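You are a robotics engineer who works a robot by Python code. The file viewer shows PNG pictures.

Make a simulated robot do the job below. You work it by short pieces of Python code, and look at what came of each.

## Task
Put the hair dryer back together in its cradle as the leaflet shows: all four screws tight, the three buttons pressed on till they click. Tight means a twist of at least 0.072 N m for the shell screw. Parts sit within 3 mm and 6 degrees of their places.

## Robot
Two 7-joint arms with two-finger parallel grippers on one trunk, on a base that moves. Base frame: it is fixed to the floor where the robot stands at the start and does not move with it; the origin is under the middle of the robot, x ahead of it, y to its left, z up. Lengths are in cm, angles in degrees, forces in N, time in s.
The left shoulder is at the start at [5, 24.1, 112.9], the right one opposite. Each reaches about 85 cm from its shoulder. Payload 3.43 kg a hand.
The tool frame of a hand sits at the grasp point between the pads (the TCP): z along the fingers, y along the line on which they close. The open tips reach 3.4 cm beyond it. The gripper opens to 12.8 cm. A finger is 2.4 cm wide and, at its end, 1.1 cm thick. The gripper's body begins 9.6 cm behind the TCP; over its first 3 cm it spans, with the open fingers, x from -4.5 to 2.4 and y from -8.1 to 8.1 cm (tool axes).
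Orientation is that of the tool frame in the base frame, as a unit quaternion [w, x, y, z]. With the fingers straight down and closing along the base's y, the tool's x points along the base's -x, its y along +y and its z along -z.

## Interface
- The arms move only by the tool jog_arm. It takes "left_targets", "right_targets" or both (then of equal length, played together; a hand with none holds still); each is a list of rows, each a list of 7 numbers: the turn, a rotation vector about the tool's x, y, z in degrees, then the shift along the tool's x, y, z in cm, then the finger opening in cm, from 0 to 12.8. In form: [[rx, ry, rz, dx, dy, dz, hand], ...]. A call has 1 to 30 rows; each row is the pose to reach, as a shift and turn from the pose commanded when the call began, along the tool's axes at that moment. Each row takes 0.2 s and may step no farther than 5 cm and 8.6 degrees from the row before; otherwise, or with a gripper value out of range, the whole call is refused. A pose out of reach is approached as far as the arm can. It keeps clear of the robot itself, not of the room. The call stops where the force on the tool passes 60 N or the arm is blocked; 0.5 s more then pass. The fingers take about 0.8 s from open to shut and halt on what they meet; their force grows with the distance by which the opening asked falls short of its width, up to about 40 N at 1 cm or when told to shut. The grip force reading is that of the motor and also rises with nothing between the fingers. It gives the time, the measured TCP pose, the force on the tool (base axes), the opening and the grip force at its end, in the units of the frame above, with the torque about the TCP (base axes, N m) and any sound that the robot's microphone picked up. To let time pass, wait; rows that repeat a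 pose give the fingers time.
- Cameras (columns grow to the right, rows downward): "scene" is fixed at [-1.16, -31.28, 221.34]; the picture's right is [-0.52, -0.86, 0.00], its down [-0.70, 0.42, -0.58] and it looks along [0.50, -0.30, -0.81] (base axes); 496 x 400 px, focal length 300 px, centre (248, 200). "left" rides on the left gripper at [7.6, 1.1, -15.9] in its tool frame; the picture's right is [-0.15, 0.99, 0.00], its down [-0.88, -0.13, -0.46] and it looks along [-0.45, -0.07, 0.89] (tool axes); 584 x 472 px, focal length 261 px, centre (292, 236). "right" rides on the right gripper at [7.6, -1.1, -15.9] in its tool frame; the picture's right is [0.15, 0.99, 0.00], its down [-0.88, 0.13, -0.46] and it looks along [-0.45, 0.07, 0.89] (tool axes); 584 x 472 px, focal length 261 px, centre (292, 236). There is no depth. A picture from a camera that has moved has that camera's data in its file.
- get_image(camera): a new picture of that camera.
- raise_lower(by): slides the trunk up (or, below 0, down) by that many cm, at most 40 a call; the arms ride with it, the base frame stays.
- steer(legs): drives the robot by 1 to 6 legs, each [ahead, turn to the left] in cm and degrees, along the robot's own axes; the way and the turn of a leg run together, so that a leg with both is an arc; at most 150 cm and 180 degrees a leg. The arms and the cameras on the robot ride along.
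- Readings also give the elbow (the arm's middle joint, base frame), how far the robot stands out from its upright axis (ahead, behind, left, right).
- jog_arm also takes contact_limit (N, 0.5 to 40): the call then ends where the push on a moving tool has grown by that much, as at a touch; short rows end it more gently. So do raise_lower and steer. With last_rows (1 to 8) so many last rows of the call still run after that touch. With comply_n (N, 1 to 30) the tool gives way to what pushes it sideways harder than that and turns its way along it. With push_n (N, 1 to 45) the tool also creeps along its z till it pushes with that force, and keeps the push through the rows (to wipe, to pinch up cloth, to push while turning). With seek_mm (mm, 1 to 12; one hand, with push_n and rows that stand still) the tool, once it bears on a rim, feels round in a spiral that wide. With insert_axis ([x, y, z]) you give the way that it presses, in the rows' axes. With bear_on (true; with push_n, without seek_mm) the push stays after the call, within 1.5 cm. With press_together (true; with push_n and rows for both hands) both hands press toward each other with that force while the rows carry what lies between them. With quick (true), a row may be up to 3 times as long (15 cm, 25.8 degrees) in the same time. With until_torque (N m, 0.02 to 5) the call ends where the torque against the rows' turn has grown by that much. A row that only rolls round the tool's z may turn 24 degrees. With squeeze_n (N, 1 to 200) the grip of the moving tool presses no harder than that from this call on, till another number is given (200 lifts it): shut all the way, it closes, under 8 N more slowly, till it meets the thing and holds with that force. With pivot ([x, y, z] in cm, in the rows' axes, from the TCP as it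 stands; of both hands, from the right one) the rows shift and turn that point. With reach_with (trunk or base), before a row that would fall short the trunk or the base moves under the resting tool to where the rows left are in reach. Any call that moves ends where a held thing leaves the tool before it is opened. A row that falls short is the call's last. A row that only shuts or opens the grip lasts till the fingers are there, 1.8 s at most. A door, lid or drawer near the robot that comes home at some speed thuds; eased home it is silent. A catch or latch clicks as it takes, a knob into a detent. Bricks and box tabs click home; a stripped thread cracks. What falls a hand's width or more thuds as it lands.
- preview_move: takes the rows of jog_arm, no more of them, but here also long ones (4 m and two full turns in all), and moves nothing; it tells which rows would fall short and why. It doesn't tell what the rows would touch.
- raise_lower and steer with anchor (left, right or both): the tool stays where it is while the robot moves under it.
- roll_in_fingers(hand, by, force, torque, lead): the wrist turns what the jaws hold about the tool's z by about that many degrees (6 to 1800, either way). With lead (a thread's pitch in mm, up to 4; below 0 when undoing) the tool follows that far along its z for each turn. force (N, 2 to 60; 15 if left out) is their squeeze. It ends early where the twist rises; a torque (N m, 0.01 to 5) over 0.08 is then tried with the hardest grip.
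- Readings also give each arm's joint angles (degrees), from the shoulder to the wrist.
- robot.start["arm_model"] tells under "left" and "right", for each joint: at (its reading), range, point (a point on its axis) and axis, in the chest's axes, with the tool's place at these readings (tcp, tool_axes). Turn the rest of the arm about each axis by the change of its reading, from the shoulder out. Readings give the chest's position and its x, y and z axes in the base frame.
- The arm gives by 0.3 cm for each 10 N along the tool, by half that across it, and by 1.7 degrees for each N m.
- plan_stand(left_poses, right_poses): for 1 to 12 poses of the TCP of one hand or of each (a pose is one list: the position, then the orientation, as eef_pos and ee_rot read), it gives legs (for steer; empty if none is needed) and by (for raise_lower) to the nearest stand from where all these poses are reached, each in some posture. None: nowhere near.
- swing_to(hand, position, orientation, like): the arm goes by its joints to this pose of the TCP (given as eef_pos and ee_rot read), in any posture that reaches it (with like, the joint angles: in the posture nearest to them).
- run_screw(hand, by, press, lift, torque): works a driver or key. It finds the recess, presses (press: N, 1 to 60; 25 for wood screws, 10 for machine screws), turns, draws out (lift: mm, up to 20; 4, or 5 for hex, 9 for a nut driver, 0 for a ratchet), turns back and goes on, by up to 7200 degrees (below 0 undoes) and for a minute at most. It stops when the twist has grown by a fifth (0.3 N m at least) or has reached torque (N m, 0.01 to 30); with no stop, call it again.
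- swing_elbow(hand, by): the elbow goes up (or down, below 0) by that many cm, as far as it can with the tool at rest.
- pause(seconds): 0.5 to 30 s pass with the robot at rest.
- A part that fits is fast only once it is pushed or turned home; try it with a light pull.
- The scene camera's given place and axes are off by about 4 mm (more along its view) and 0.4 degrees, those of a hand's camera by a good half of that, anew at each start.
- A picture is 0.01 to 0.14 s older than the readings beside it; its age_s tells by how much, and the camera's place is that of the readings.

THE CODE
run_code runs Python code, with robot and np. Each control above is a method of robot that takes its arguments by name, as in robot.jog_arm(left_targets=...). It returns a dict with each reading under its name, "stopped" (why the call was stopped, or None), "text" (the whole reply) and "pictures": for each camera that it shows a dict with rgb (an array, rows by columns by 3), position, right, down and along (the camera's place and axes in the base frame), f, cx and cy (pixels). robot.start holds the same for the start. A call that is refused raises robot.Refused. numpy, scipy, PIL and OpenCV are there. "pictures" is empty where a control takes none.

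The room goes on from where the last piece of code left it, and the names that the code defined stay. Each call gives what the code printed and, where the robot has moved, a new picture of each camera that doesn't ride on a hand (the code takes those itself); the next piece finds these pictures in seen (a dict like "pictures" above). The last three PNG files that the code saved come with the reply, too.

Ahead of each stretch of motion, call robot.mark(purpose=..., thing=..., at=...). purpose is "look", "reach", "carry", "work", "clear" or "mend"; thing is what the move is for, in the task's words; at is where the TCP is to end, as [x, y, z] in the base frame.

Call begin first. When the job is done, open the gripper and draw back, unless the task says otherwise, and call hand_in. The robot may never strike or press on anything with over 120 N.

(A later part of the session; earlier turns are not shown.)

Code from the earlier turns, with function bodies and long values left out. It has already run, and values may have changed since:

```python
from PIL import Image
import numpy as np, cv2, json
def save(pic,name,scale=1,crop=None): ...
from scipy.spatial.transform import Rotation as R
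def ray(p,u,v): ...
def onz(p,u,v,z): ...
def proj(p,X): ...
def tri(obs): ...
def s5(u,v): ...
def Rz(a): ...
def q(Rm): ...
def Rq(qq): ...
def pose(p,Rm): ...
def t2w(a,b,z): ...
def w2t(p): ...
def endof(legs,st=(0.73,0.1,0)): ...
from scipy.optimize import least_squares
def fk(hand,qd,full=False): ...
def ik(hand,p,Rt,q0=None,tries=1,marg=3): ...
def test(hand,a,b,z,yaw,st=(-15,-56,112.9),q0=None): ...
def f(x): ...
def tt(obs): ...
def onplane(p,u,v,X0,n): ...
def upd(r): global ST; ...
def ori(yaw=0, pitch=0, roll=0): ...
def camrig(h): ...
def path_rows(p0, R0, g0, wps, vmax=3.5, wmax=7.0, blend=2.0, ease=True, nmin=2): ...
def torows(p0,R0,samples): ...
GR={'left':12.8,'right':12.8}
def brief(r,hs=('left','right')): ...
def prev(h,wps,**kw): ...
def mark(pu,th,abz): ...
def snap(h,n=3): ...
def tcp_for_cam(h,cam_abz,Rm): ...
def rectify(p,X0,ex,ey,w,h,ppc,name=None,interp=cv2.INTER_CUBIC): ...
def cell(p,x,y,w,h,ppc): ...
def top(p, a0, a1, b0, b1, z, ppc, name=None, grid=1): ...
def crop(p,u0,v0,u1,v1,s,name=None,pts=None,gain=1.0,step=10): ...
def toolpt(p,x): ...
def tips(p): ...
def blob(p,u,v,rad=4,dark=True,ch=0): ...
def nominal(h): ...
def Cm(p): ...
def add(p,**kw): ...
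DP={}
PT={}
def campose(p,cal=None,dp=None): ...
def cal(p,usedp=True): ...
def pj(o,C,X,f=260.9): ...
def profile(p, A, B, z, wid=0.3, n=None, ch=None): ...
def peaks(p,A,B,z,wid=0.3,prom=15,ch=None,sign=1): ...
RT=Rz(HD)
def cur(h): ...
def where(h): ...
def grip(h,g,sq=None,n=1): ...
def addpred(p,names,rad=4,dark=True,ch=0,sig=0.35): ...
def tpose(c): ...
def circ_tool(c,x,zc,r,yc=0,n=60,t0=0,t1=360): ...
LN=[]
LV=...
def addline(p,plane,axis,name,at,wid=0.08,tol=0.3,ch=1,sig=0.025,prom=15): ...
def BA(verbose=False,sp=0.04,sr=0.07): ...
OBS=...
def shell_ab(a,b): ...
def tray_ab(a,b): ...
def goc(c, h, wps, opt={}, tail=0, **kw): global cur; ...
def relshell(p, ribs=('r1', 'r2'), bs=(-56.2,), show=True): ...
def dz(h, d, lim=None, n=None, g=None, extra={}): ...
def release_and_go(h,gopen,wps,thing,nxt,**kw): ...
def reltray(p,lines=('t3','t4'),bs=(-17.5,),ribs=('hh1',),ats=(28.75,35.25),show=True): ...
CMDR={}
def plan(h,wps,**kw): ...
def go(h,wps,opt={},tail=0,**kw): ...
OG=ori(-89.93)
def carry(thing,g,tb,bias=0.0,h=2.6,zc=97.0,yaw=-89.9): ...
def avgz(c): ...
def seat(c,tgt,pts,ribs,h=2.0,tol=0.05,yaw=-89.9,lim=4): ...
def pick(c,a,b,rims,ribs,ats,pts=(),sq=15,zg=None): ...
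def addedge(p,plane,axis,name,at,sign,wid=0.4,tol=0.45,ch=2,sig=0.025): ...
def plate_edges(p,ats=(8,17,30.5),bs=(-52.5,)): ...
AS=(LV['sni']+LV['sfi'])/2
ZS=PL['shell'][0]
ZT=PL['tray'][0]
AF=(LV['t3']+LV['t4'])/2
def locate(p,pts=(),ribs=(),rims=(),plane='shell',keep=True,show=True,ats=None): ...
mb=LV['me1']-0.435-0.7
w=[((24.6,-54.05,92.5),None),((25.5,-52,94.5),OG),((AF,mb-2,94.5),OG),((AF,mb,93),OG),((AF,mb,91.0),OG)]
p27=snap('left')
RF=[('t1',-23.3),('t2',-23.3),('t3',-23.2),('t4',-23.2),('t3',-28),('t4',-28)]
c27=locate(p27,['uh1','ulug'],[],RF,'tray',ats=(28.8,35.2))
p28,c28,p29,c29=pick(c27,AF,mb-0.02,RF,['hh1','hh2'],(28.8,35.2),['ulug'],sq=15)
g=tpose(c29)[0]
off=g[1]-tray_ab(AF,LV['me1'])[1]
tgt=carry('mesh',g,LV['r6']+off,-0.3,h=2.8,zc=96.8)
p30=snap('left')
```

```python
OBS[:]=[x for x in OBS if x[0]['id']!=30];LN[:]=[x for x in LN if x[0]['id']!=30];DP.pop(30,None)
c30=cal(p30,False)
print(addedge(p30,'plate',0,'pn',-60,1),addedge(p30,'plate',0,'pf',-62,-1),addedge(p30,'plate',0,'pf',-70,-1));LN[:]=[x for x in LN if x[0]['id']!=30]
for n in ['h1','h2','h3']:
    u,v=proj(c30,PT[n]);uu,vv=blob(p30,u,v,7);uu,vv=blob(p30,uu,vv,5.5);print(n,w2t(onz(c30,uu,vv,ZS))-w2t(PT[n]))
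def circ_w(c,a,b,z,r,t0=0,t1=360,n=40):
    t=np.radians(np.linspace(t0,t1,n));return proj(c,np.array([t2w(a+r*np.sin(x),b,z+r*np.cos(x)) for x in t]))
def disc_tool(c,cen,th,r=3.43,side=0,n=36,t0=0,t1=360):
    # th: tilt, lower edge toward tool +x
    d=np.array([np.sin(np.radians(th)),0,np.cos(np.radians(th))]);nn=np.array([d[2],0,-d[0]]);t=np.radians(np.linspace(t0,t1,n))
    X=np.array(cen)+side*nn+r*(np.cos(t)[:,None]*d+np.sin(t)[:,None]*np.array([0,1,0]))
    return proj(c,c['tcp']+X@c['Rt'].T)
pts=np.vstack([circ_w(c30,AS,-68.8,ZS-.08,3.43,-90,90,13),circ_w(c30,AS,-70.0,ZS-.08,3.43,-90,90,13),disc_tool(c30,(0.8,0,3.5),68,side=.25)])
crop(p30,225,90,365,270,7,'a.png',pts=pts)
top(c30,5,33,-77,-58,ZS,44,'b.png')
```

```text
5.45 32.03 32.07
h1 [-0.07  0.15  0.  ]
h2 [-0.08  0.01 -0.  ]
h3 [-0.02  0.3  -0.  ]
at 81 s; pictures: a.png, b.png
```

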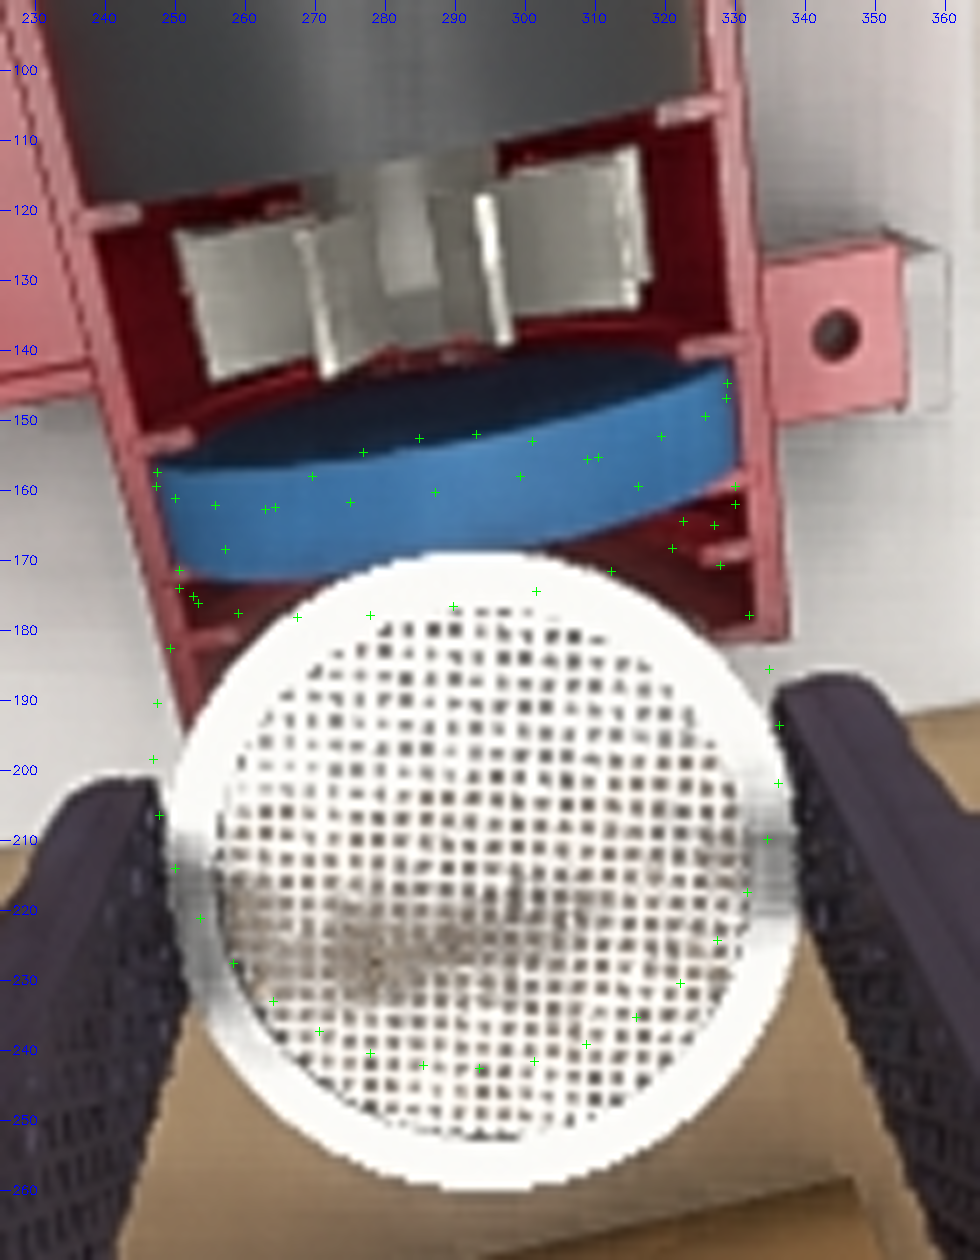

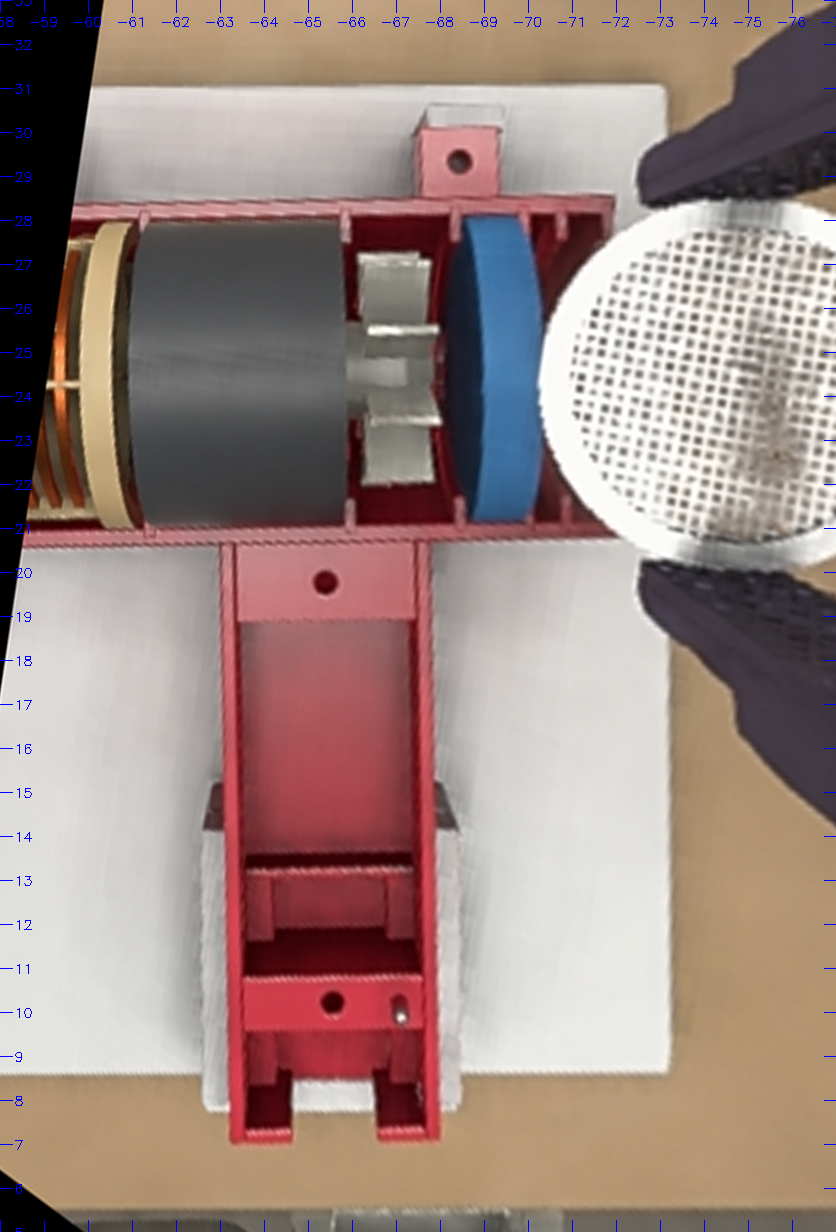

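```python
def edgepts(p,cu,cv,r0,r1,angs,ch=2,sign=-1):
    out=[];g=p['rgb'][...,ch].astype(np.float32)
    for a in np.radians(angs):
        rr=np.linspace(r0,r1,int((r1-r0)*10)+1);u=cu+rr*np.cos(a);v=cv+rr*np.sin(a)
        pr=cv2.remap(g,(u-.5)[None].astype(np.float32),(v-.5)[None].astype(np.float32),cv2.INTER_CUBIC)[0]
        d=np.gradient(pr)*sign;k=np.argmax(d);w=np.clip(d-d[k]*.5,0,None)*(np.abs(rr-rr[k])<1.5);x=(rr*w).sum()/w.sum();out.append((cu+x*np.cos(a),cv+x*np.sin(a)))
    return np.array(out)
E=edgepts(p30,293.7,214.5,42,49,[a for a in range(0,360,8) if 20<a<150 or 195<a<335])
def fitdisc(c,E,x0,r=3.43):
    def f(x):
        P_=disc_tool(c,(x[0],x[1],x[2]),x[3],r,0,720)
        d=np.linalg.norm(E[:,None]-P_[None],axis=2);k=d.argmin(1);t=P_[(k+1)%719]-P_[k-1];t/=np.linalg.norm(t,axis=1)[:,None];e=E-P_[k]
        return e[:,0]*t[:,1]-e[:,1]*t[:,0]
    s=least_squares(f,x0,loss='soft_l1',f_scale=.3);return s.x,np.std(s.fun)
for th in (50,60,70,80,90): print(fitdisc(c30,E,[-.4,0,2.7,th]))
crop(p30,235,160,355,270,9,'a.png',pts=E,gain=0.5)
```

```text
(array([-0.15,  0.03,  2.16, 76.36]), np.float64(0.22101618122325645))
(array([-0.15,  0.03,  2.16, 76.36]), np.float64(0.221016351471215))
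(array([-0.15,  0.03,  2.16, 76.36]), np.float64(0.22101631324405444))
(array([-0.15,  0.03,  2.16, 76.36]), np.float64(0.2210163878953765))
(array([-0.15,  0.03,  2.16, 76.36]), np.float64(0.2210163298012174))
at 81 s; pictures: a.png
```

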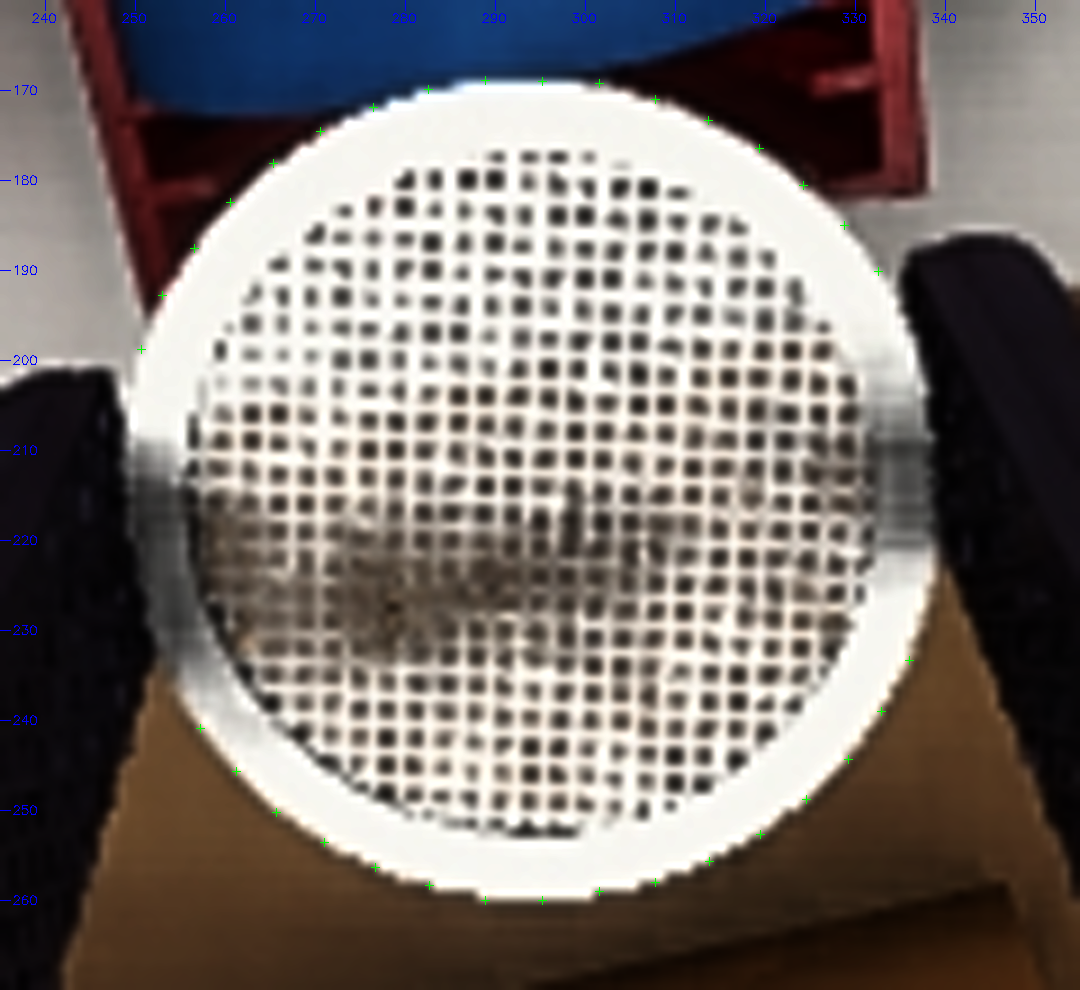

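```python
def gorel(h,ds,opt={},g=None,tail=0):
    # ds: rows of table-frame shifts from the commanded pose
    Rm=CMDR.get(h) or cur(h)[1];g=GR[h] if g is None else g
    rows=[[0,0,0,*map(float,Rm.inv().apply(RT.apply(d))),g] for d in ds];rows+=[rows[-1]]*tail
    r=upd(robot.jog_arm(**{h+'_targets':rows},**opt));GR[h]=g;brief(r,(h,));return r
mark('mend','mesh',(24.6,-73.4,89.4))
gorel('left',[(0,-.5,0),(0,-1.2,0),(0,-1.75,-.1),(0,-1.85,-.7),(0,-1.85,-1.5),(0,-1.85,-1.95)],tail=1)
p31=snap('left');c31=cal(p31,False);print(tpose(c31));save(p31,'l.png',2)
for n in ['h1','h2','h3']:
    u,v=proj(c31,PT[n]);uu,vv=blob(p31,u,v,7);uu,vv=blob(p31,uu,vv,5.5);print(n,w2t(onz(c31,uu,vv,ZS))-w2t(PT[n]))
E=edgepts(p31,293.7,214.5,41,50,[a for a in range(0,360,8) if 20<a<150 or 195<a<335]);print(fitdisc(c31,E,[-.4,0,2.7,70],3.46))
```

```text
t=82.0 stopped=None chestz=112.66 left hand out of reach, approached as far as the arm can: row 4 (row 4: the arm would meet the robot's body; short by 0.7 cm and 0.0 degrees)|left joints allow a turn about the tool's z of: [160.0, -180.0]
left: abz=[ 24.79 -73.16  91.12] ypr=[-89.82   0.09  -0.08] F=[ 0.4  -0.76 -0.4 ] T=[ 0.02 -0.03  0.04] gap=6.67 gf=13.1 q=[92.4, -17.8, -88.6, 64.3, 91.8, -91.5, -9.0]
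pic 31 left
(array([ 24.61, -73.09,  91.21]), array([-89.64,   0.1 ,  -0.12]))
h1 [-0.16  0.19  0.  ]
h2 [-0.17  0.06 -0.  ]
h3 [-0.15  0.35 -0.  ]
(array([-0.23,  0.02,  2.34, 76.17]), np.float64(0.23924065409665266))
at 82 s; pictures: scene, l.png
```

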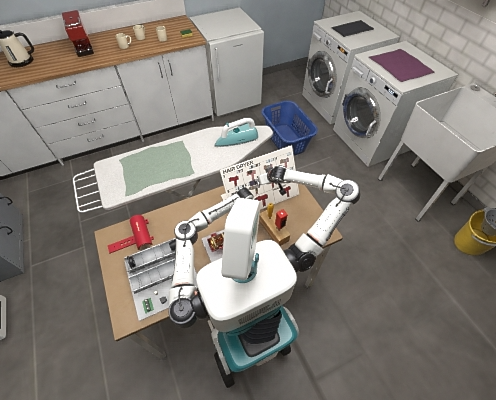

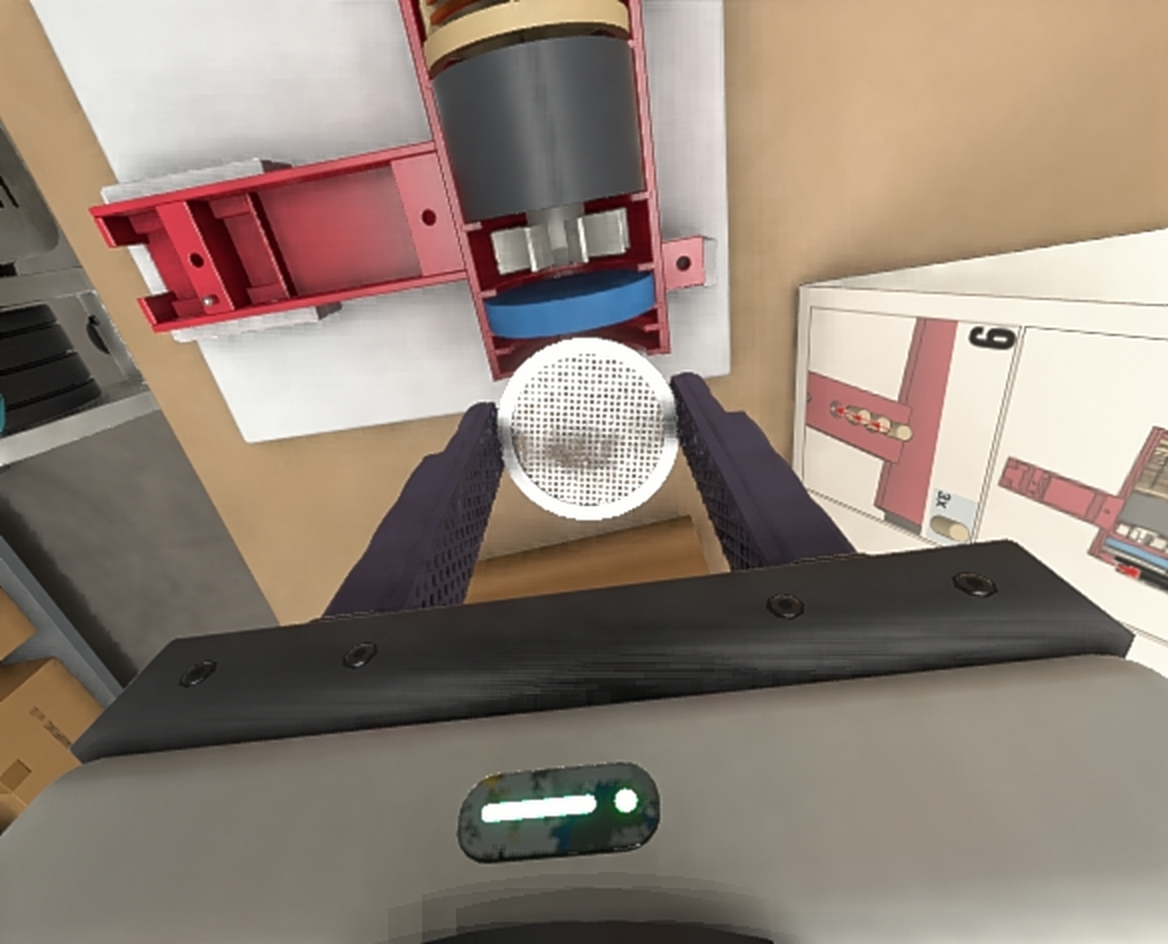

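```python
CMDR.pop('left',None)
for db in (0,0.15,0.3):
    prev('left',[((24.6,-73.1+db,89.4),OG)],vmax=0.5)
# where is the filter's right face now?
ab,gg=profile(c31,(24.5,-68),(24.5,-71),ZS+3.35,0.3,ch=2);d=np.gradient(gg);print(ab[np.argmax(d)],ab[np.argmin(d)])
for at in (21.35,27.75): print(peaks(c31,(at,-65),(at,-72.5),ZS,0.08,15,1))
```

```text
6 every row is in reach
6 every row is in reach
6 every row is in reach
[ 24.5  -69.94] [ 24.5  -69.72]
[(-65.9, 0.21), (-68.41, 0.23), (-69.51, 1.26), (-70.81, 0.22)]
[(-65.81, 0.22), (-68.31, 0.25), (-69.33, 1.3), (-70.71, 0.24)]
at 82 s; pictures: scene
```

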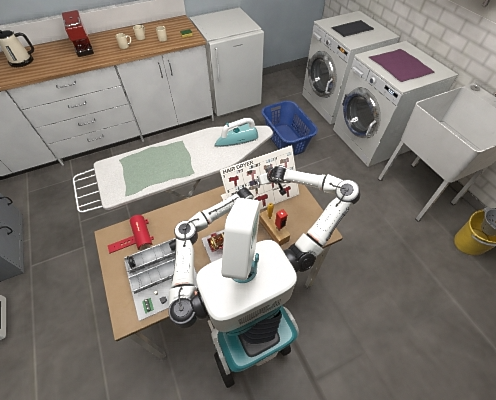

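```python
t0=np.array([24.66,-73.12,91.17])
def arc(th,pre,bw=-69.75,ze=86.13,cx=-0.29,cz=2.58):
    s,c=np.sin(np.radians(th)),np.cos(np.radians(th));return np.array([24.55,bw+pre-3.43*s-0.25*c-cx,ze+3.43*c-0.25*s+cz])
pts_=[np.array([24.6,-73.1,z]) for z in (90.8,90.2,89.6,89.3)]+[arc(76,0.1),arc(76,0.3)]+[arc(th,0.3 if th>40 else 0.2) for th in range(70,19,-6)]
gorel('left',[p-t0 for p in pts_],opt=dict(contact_limit=8))
p32=snap('left');c32=cal(p32,False);print(tpose(c32),pts_[-1]);save(p32,'l.png',2)
crop(p32,235,140,355,270,8,'a.png')
```

```text
t=85.5 stopped=None chestz=113.12 left joints allow a turn about the tool's z of: [160.0, -180.0]
left: abz=[ 24.5  -71.05  91.97] ypr=[-89.82   0.98  -0.1 ] F=[-0.59 -4.2   1.5 ] T=[-0.21 -0.01 -0.05] gap=6.68 gf=12.9 q=[92.4, -12.6, -88.0, 71.6, 91.9, -91.3, -7.0]
pic 32 left
(array([ 24.33, -71.11,  92.  ]), array([-89.87,   0.88,  -0.05])) [ 24.55 -70.78  91.8 ]
at 86 s; pictures: scene, l.png, a.png
```

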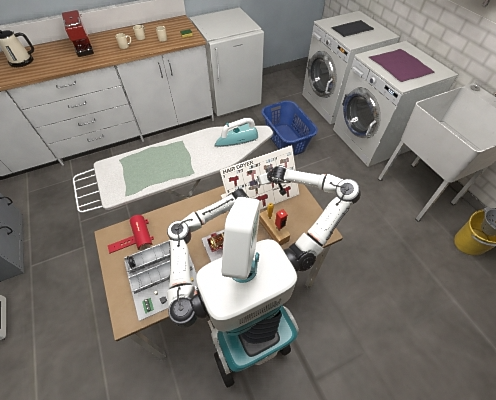

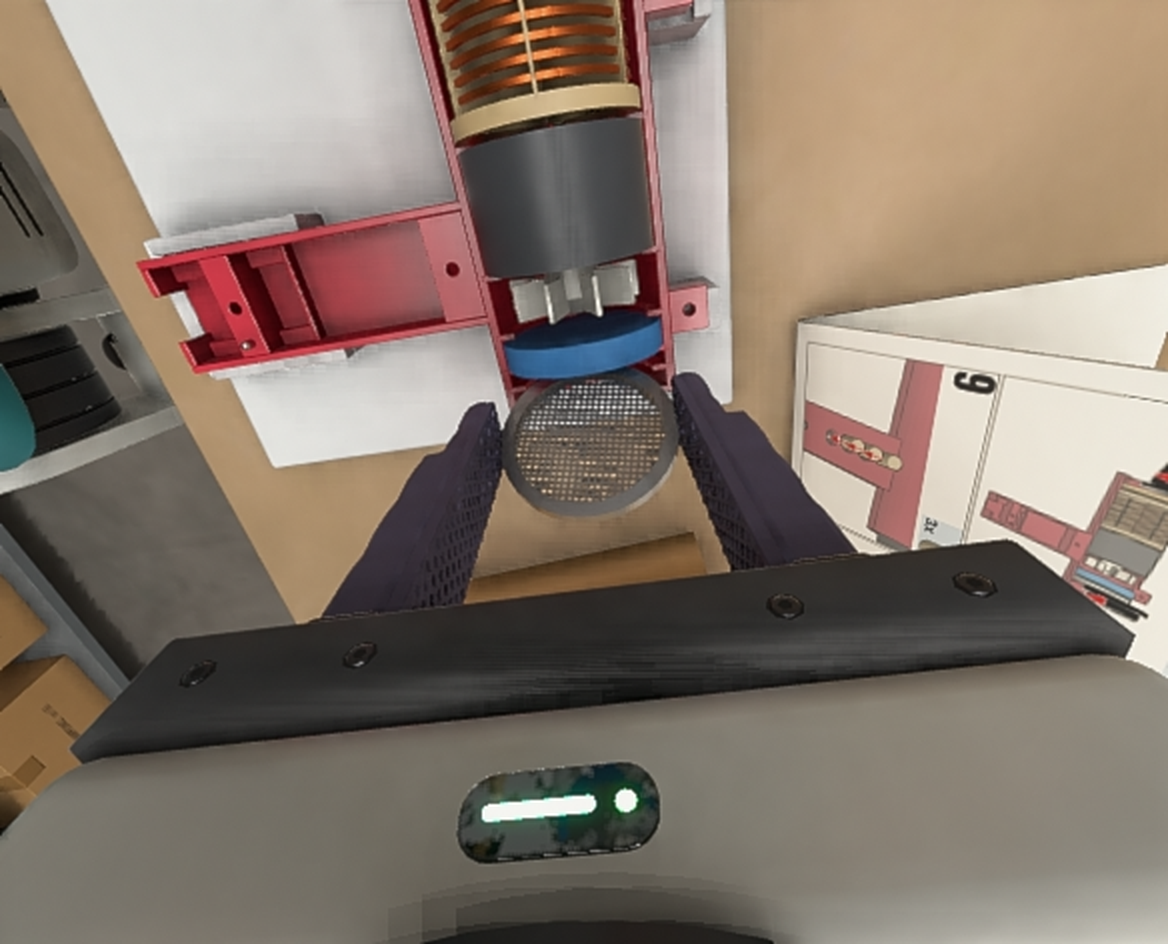

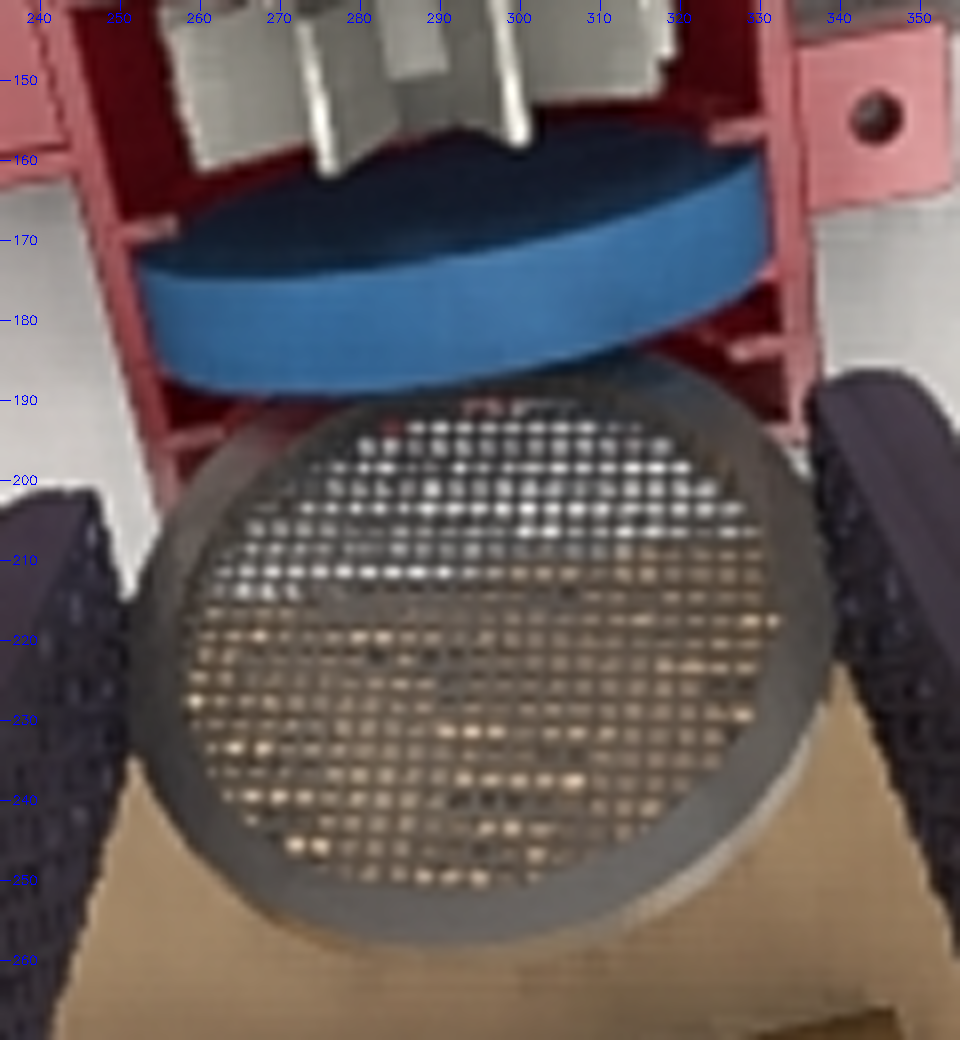

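```python
def disc3(c,x,r=3.43,side=0,n=360,t0=0,t1=360):
    Rm=R.from_euler('ZY',[x[4],x[3]],degrees=True).as_matrix();t=np.radians(np.linspace(t0,t1,n))
    X=np.array(x[:3])+np.stack([np.full(n,side),r*np.sin(t),r*np.cos(t)],1)@Rm.T
    return proj(c,c['tcp']+X@c['Rt'].T)
def fit3(c,sets,x0,py=0.05):
    def f(x):
        out=[]
        for E,r,side in sets:
            E=np.array(E,float);P_=disc3(c,x,r,side,720);d=np.linalg.norm(E[:,None]-P_[None],axis=2);k=d.argmin(1);t=P_[(k+1)%719]-P_[k-1];t/=np.linalg.norm(t,axis=1)[:,None];e=E-P_[k]
            out.append((e[:,0]*t[:,1]-e[:,1]*t[:,0])/0.4)
        return np.r_[np.concatenate(out),x[1]/py]
    s=least_squares(f,x0,loss='soft_l1',f_scale=1.5);return s.x,np.std(s.fun)*.4,np.sqrt(np.diag(np.linalg.inv(s.jac.T@s.jac)))
E=[(251,217),(255,208.5),(262,199),(268,193.5),(318,184.5),(326,188),(333,196),(337.5,207),(339,217),(336,228),(328,241.5),(318,250),(305,256),(292,258),(278,256.5),(266,251),(257,242),(252,231)]
x,s,sd=fit3(c32,[(E,3.43,.25)],[-.5,0,2.7,28,0]);print(x,s,sd)
crop(p32,235,160,355,270,8,'a.png',pts=np.vstack([disc3(c32,x,side=.25,n=40),disc3(c32,x,side=-.25,n=14,t0=110,t1=250)]),gain=1.3)
```

```text
[-0.64  0.02  2.88 34.06 -6.27] 0.4312317781825402 [0.04 0.01 0.08 0.78 0.77]
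at 86 s; pictures: a.png
```

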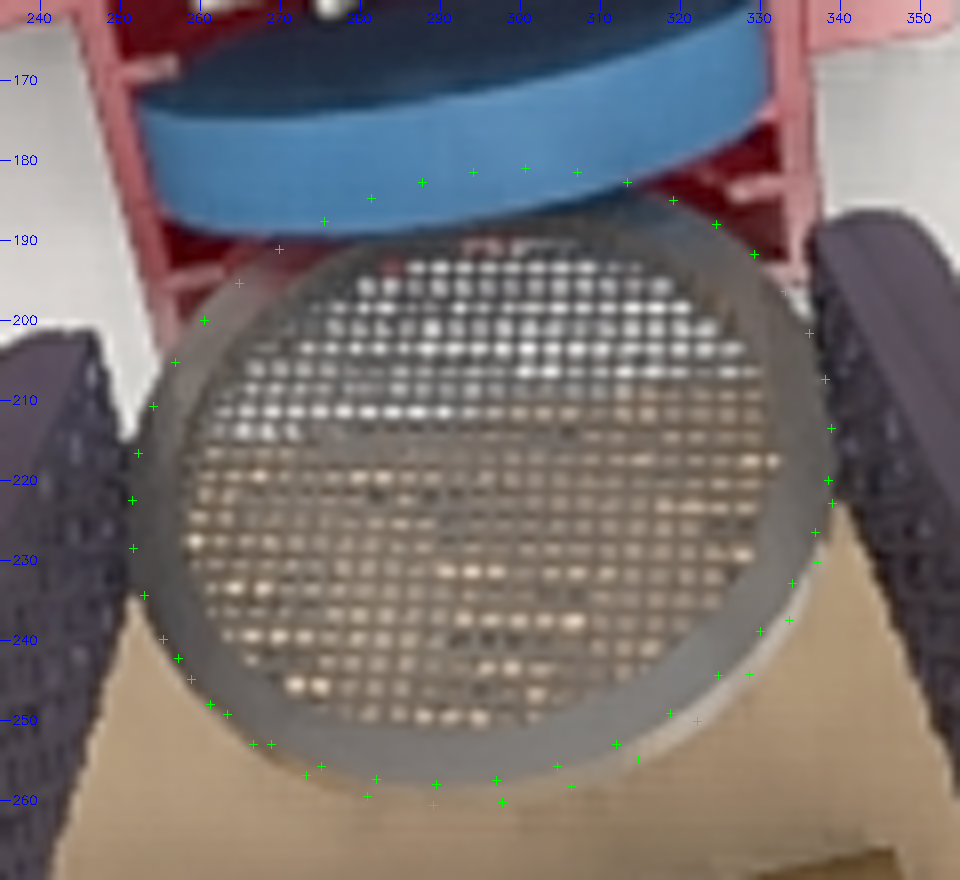

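```python
gorel('left',[(0.02*k,0.2*k,[0,.22,.42,.58,.7][k]) for k in range(1,5)],opt=dict(contact_limit=5))
p33=snap('left');c33=cal(p33,False);print(tpose(c33))
crop(p33,235,160,355,270,9,'a.png',gain=1.3)
```

```text
t=86.7 stopped=None chestz=113.11 left joints allow a turn about the tool's z of: [160.0, -180.0]
left: abz=[ 24.68 -70.17  92.56] ypr=[-89.82   0.41  -0.06] F=[-0.75 -2.11 -0.1 ] T=[-0.08  0.03 -0.01] gap=6.67 gf=13.9 q=[92.8, -11.2, -87.6, 73.0, 92.3, -92.2, -6.8]
pic 33 left
(array([ 24.64, -70.18,  92.58]), array([-89.6 ,   0.46,  -0.18]))
at 87 s; pictures: scene, a.png
```

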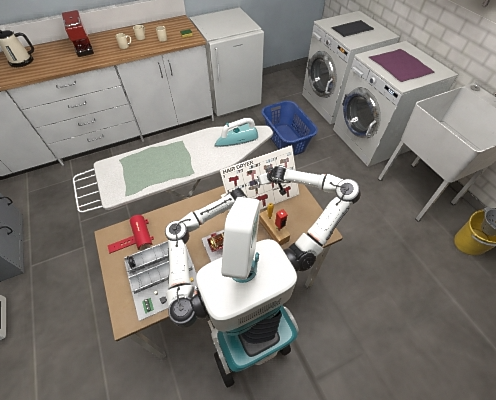

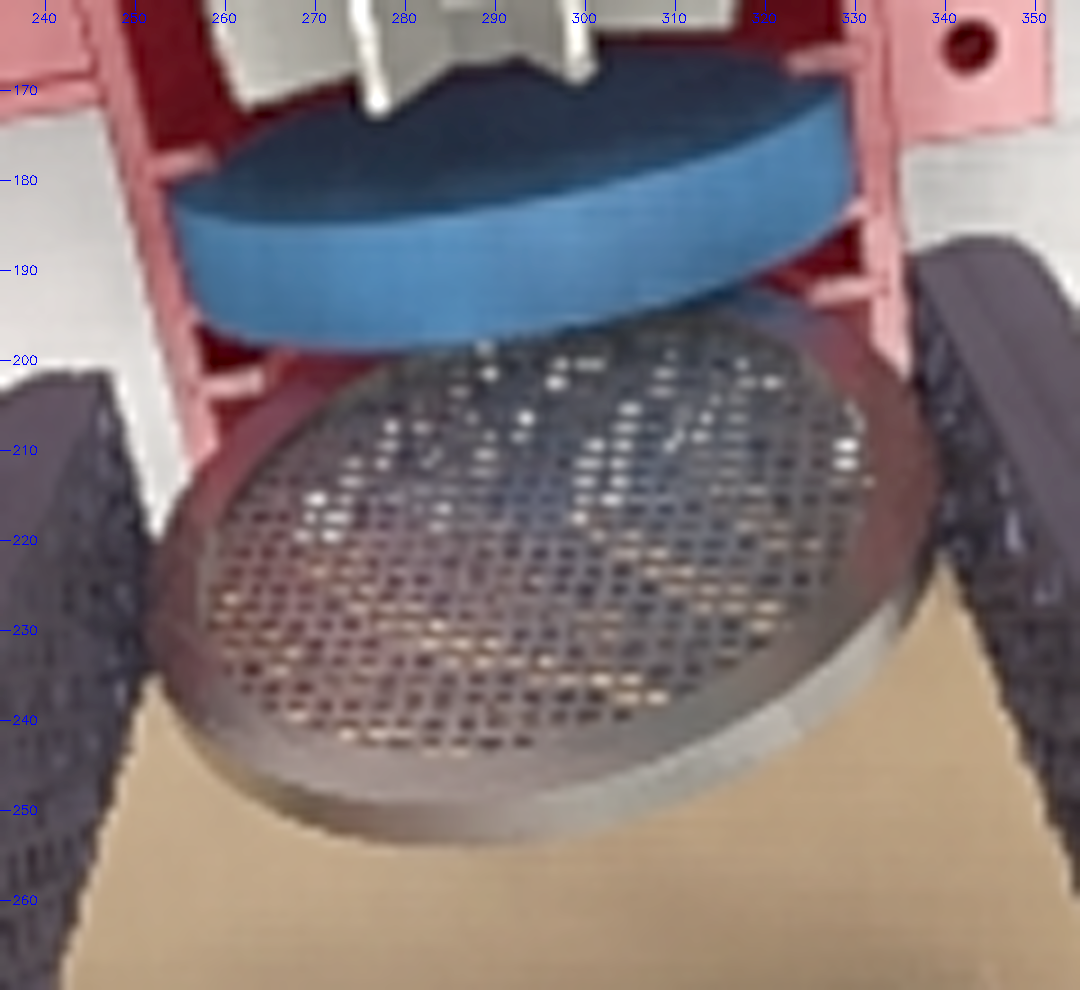

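```python
Ef=[(252.3,221.5),(256.5,213.5),(262,207),(320,192.8),(327,195),(333,199.5),(337.5,206),(339,213),(336.5,222.5),(329,231.5),(320,238),(310,243.5),(298,247.5),(285,249.2),(272,248),(262,244),(255,238)]
Eb=[(338,224.5),(333,232.5),(325,240.5),(315,246.5),(303,251),(290,253.6),(278,253.4),(268,250.8),(260,245.5)]
x,s,sd=fit3(c33,[(Ef,3.43,.25),(Eb,3.43,-.25)],[-.6,0,2.9,18,-5]);print(x,s,sd)
crop(p33,235,160,355,270,9,'a.png',pts=np.vstack([disc3(c33,x,side=.25,n=40),disc3(c33,x,side=-.25,n=14,t0=110,t1=250)]),gain=1.3)
```

```text
[-0.7   0.02  2.89 14.78 -4.83] 0.25344537338677325 [0.03 0.01 0.07 0.46 0.33]
at 87 s; pictures: a.png
```

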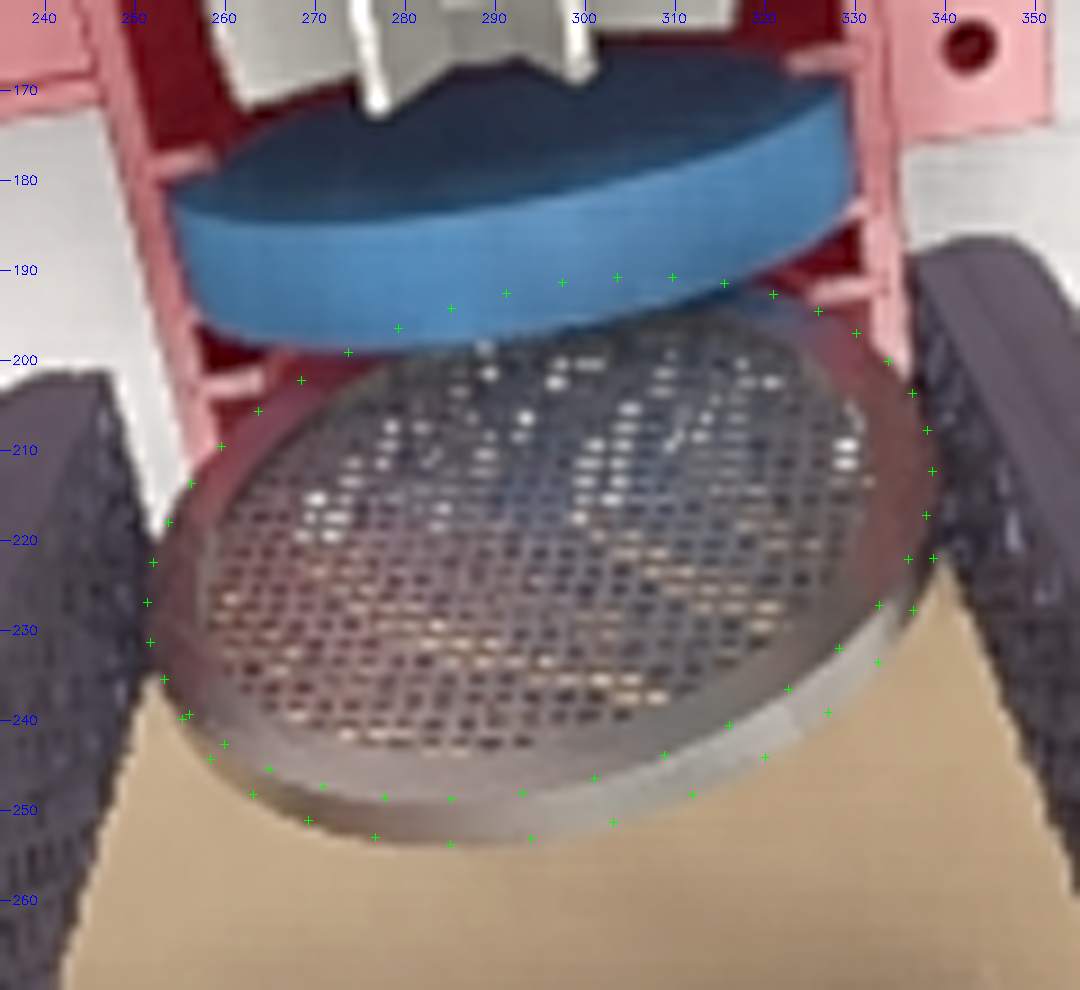

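```python
def gorel2(h,ds,rv,opt={},g=None,tail=0):
    Rm=cur(h)[1];g=GR[h] if g is None else g;n=len(ds)
    rows=[[*map(float,np.array(rv)*(i+1)/n),*map(float,Rm.inv().apply(RT.apply(d))),g] for i,d in enumerate(ds)];rows+=[rows[-1]]*tail
    r=upd(robot.jog_arm(**{h+'_targets':rows},**opt));GR[h]=g;CMDR.pop(h,None);brief(r,(h,));return r
gorel2('left',[(0,0.19*k,0.05*k) for k in range(1,5)],(0,0,4.1),opt=dict(contact_limit=4))
p34=snap('left');c34=cal(p34,False);print(tpose(c34))
crop(p34,235,160,355,270,9,'a.png',gain=1.3)
```

```text
t=88.0 stopped=None chestz=113.11 left joints allow a turn about the tool's z of: [160.0, -180.0]
left: abz=[ 24.79 -69.31  92.84] ypr=[-94.13   0.27  -0.22] F=[ 0.26 -2.08 -0.6 ] T=[-0.1  -0.01 -0.04] gap=6.64 gf=11.8 q=[92.9, -9.9, -87.1, 74.3, 92.4, -92.8, -11.1]
pic 34 left
(array([ 24.69, -69.35,  92.75]), array([-93.92,   0.37,  -0.19]))
at 88 s; pictures: scene, a.png
```

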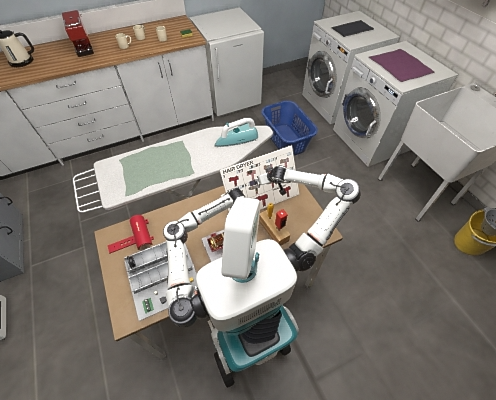

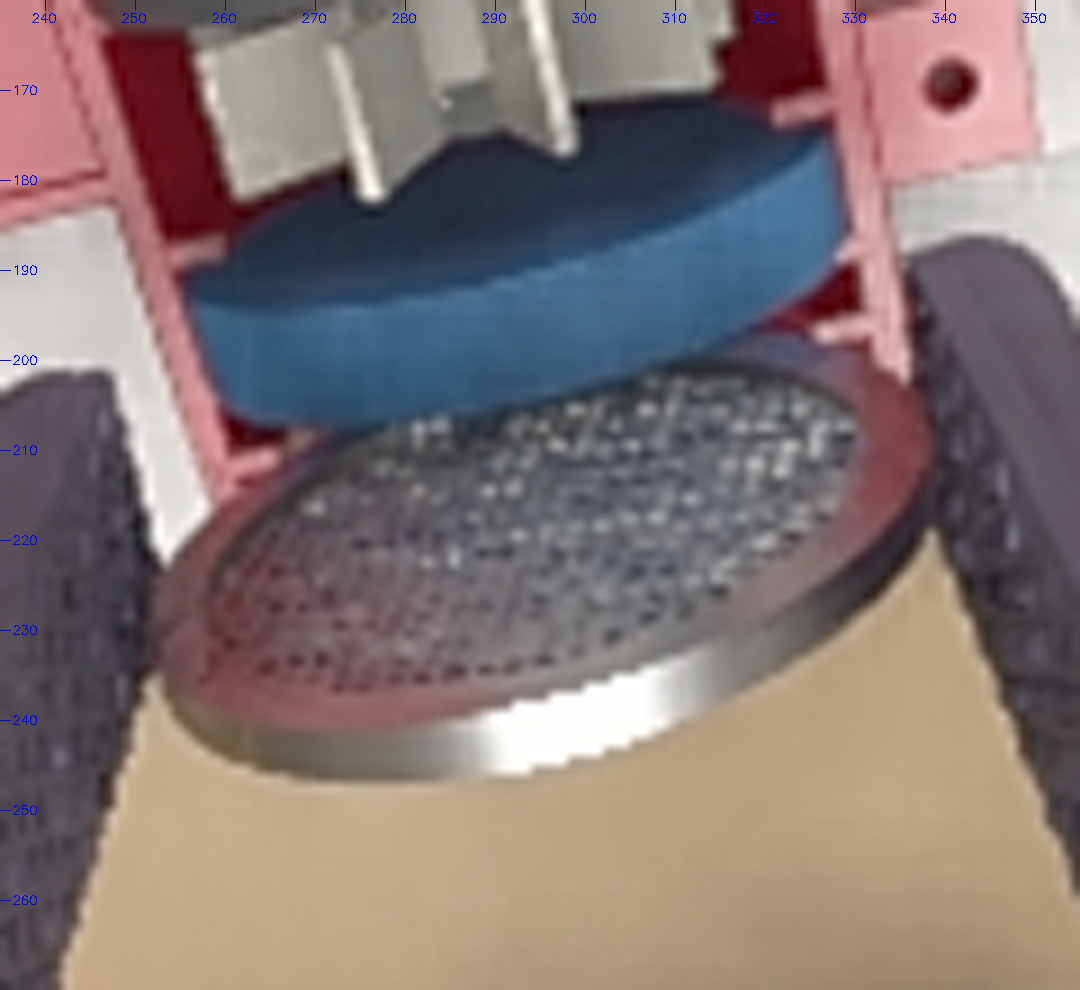

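```python
Ef=[(253.3,224),(258,217.5),(264,212),(322,196.8),(329,198.5),(335,202),(338,208),(335,215),(328,221.5),(319,227),(308,232.5),(296,237),(284,240),(272,241),(262,240),(255,236.5)]
Eb=[(338,218.5),(333,225),(325,231),(315,237),(303,242.5),(290,245.7),(278,247),(268,246.3),(260,244),(255,240.5)]
def avgpose(p):
    DP.pop(p['id'],None);c=cal(p,False);t2=p['tcp']-c['tcp'];r2=np.degrees((Rq(p['quat'])*R.from_matrix(c['Rt']).inv()).as_rotvec());DP[p['id']]=np.r_[t2,r2]/2;return cal(p)
c34=avgpose(p34)
xm,s,sd=fit3(c34,[(Ef,3.43,.25),(Eb,3.43,-.25)],[-.7,0,2.9,1,-5]);print(xm,s,sd)
crop(p34,235,160,355,270,9,'a.png',pts=np.vstack([disc3(c34,xm,side=.25,n=40),disc3(c34,xm,side=-.25,n=14,t0=110,t1=250)]),gain=1.3)
H0={n:w2t(PT[n]) for n in ['h1','h2','h3','h4']}
SP=np.zeros(3) # shell shift (da,db,dyaw) about SR, relative to the first model
SR=np.array([24.6,-65.5])
def sh(ab,sp=None):
    sp=SP if sp is None else sp;y=np.radians(sp[2]);d=np.array(ab[:2])-SR
    return SR+sp[:2]+np.array([d[0]*np.cos(y)-d[1]*np.sin(y),d[0]*np.sin(y)+d[1]*np.cos(y)])
def shellpose(c,holes,ribs=(),z=None,prior=None,show=True):
    z=z or ZS;ob=[];rb=[]
    for n in holes:
        X=t2w(*sh(H0[n]),z);u,v=proj(c,X);rad=max(3.5,0.43*261/np.linalg.norm(c['position']-X))
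        if min(u,v)<rad+3 or u>584-rad-3: continue
        uu,vv=blob(c,u,v,rad+2);uu,vv=blob(c,uu,vv,rad)
        if np.hypot(uu-u,vv-v)<6: ob.append((H0[n][:2],w2t(onz(c,uu,vv,z))[:2]))
    for n,at in ribs:
        m=shell_ab(at,LV[n]);x=sh(m);pk=[q_[0] for q_ in peaks(c,(x[0],x[1]+.7),(x[0],x[1]-.7),z,0.08,12,1) if abs(q_[0]-x[1])<0.42 and q_[1]<0.4]
        if pk: rb.append((m,min(pk,key=lambda v:abs(v-x[1]))))
    f=lambda s:np.r_[np.ravel([sh(m,s)-y for m,y in ob])/.03,[(sh(m,s)[1]-y)/.03 for m,y in rb],(s-SP)/[.3,.3,.5]]
    s=least_squares(f,SP,loss='soft_l1',f_scale=1.5)
    if show: print('shell shift',s.x,'res',np.round(s.fun[:-3],1).tolist())
    return s.x
SP=np.array([-0.05,0.22,0.9])
SP=shellpose(c34,['h1','h2','h3'],[('r4',21.35),('r4',27.85),('r5',21.35),('r5',27.85),('r7',21.35),('r7',27.85)])
print(tpose(c34));M=c34['tcp']+c34['Rt']@xm[:3];print('mesh centre',w2t(M),'slot',sh(shell_ab(AS,(LV['r6']+LV['r7'])/2)))
nn=RT.inv().apply(c34['Rt']@R.from_euler('ZY',[xm[4],xm[3]],degrees=True).apply([1,0,0]));print('mesh yaw',np.degrees(np.arctan2(-nn[0],nn[1])),'tilt',np.degrees(np.arcsin(nn[2])))
```

```text
[-0.63 -0.    2.77  1.49 -7.51] 0.3387088750859596 [0.04 0.01 0.08 0.36 0.27]
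shell shift [-0.01  0.27  0.76] res [-0.1, 0.0, -0.6, 0.1, 0.7, -0.8, 1.1, -0.6, -0.2, 0.2, 0.2]
(array([ 24.74, -69.33,  92.8 ]), array([-94.02,   0.32,  -0.2 ]))
mesh centre [ 24.68 -69.98  90.03] slot [ 24.68 -70.32]
mesh yaw 3.4807410330664523 tilt 1.204554837291937
at 88 s; pictures: a.png
```

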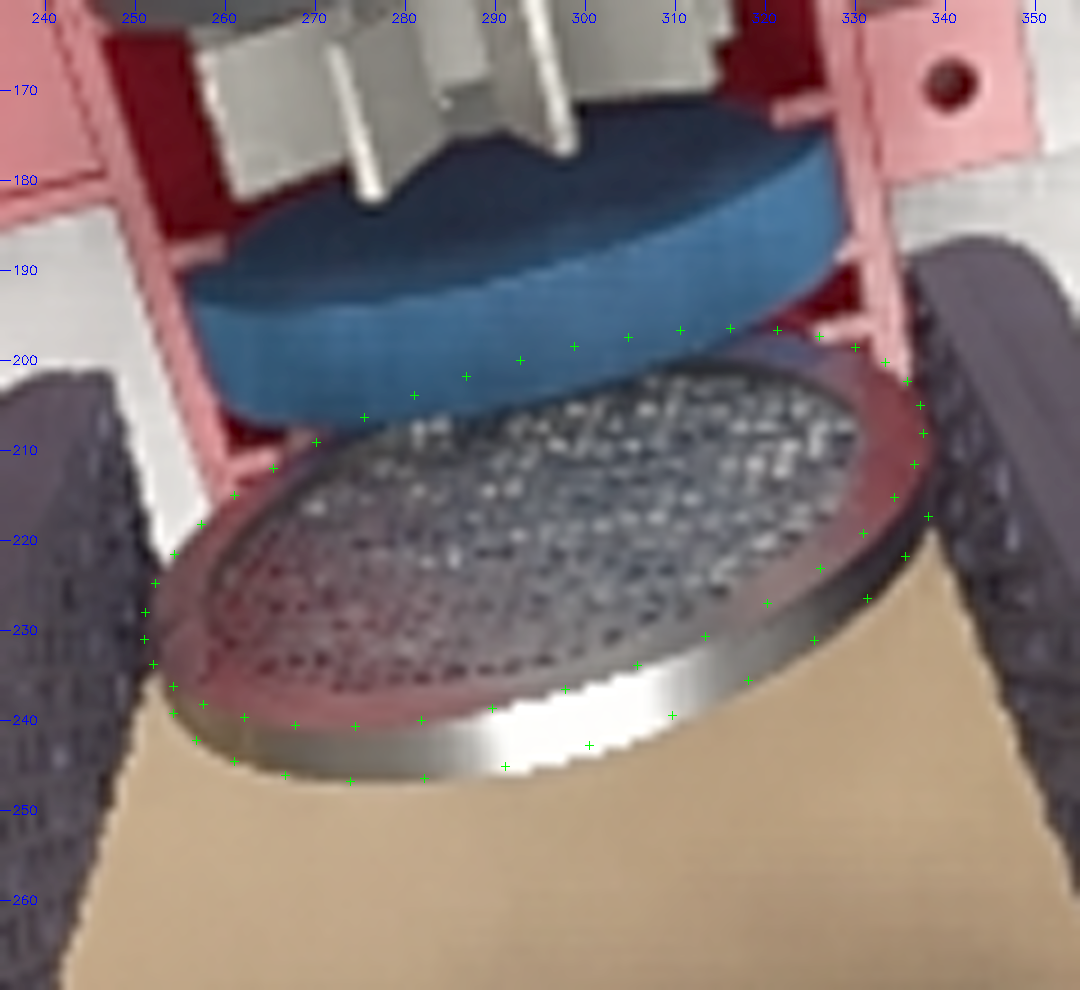

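```python
mark('carry','mesh',(24.7,-69.7,88.9))
gorel2('left',[(0,-.3,0),(0,-.46,-.4),(0,-.46,-1.2),(0,-.46,-2.1),(0,-.46,-2.8),(0,-.46,-3.2)],(0,0,2.6),opt=dict(contact_limit=4))
p35=snap('left');c35=avgpose(p35);print(tpose(c35))
SP=shellpose(c35,['h1','h2','h3'],[('r4',21.35),('r4',27.85),('r5',21.35),('r5',27.85)])
crop(p35,235,160,355,270,9,'a.png',pts=np.vstack([disc3(c35,xm,side=.25,n=40),disc3(c35,xm,side=-.25,n=14,t0=110,t1=250)]),gain=1.3)
```

```text
t=89.9 stopped=None chestz=113.11 left joints allow a turn about the tool's z of: [150.0, -180.0]
left: abz=[ 24.58 -69.93  89.52] ypr=[-96.49   0.16   0.02] F=[ 0.26  0.33 -0.3 ] T=[ 0.   -0.02 -0.01] gap=6.64 gf=12.2 q=[89.7, -10.8, -89.6, 73.9, 89.5, -90.3, -13.2]
pic 35 left
(array([ 24.61, -69.93,  89.51]), array([-96.44,   0.11,   0.09]))
shell shift [-0.02  0.13  0.81] res [-0.3, 0.4, -0.7, -0.0, 1.2, -0.4, -0.1, 0.1]
at 90 s; pictures: scene, a.png
```

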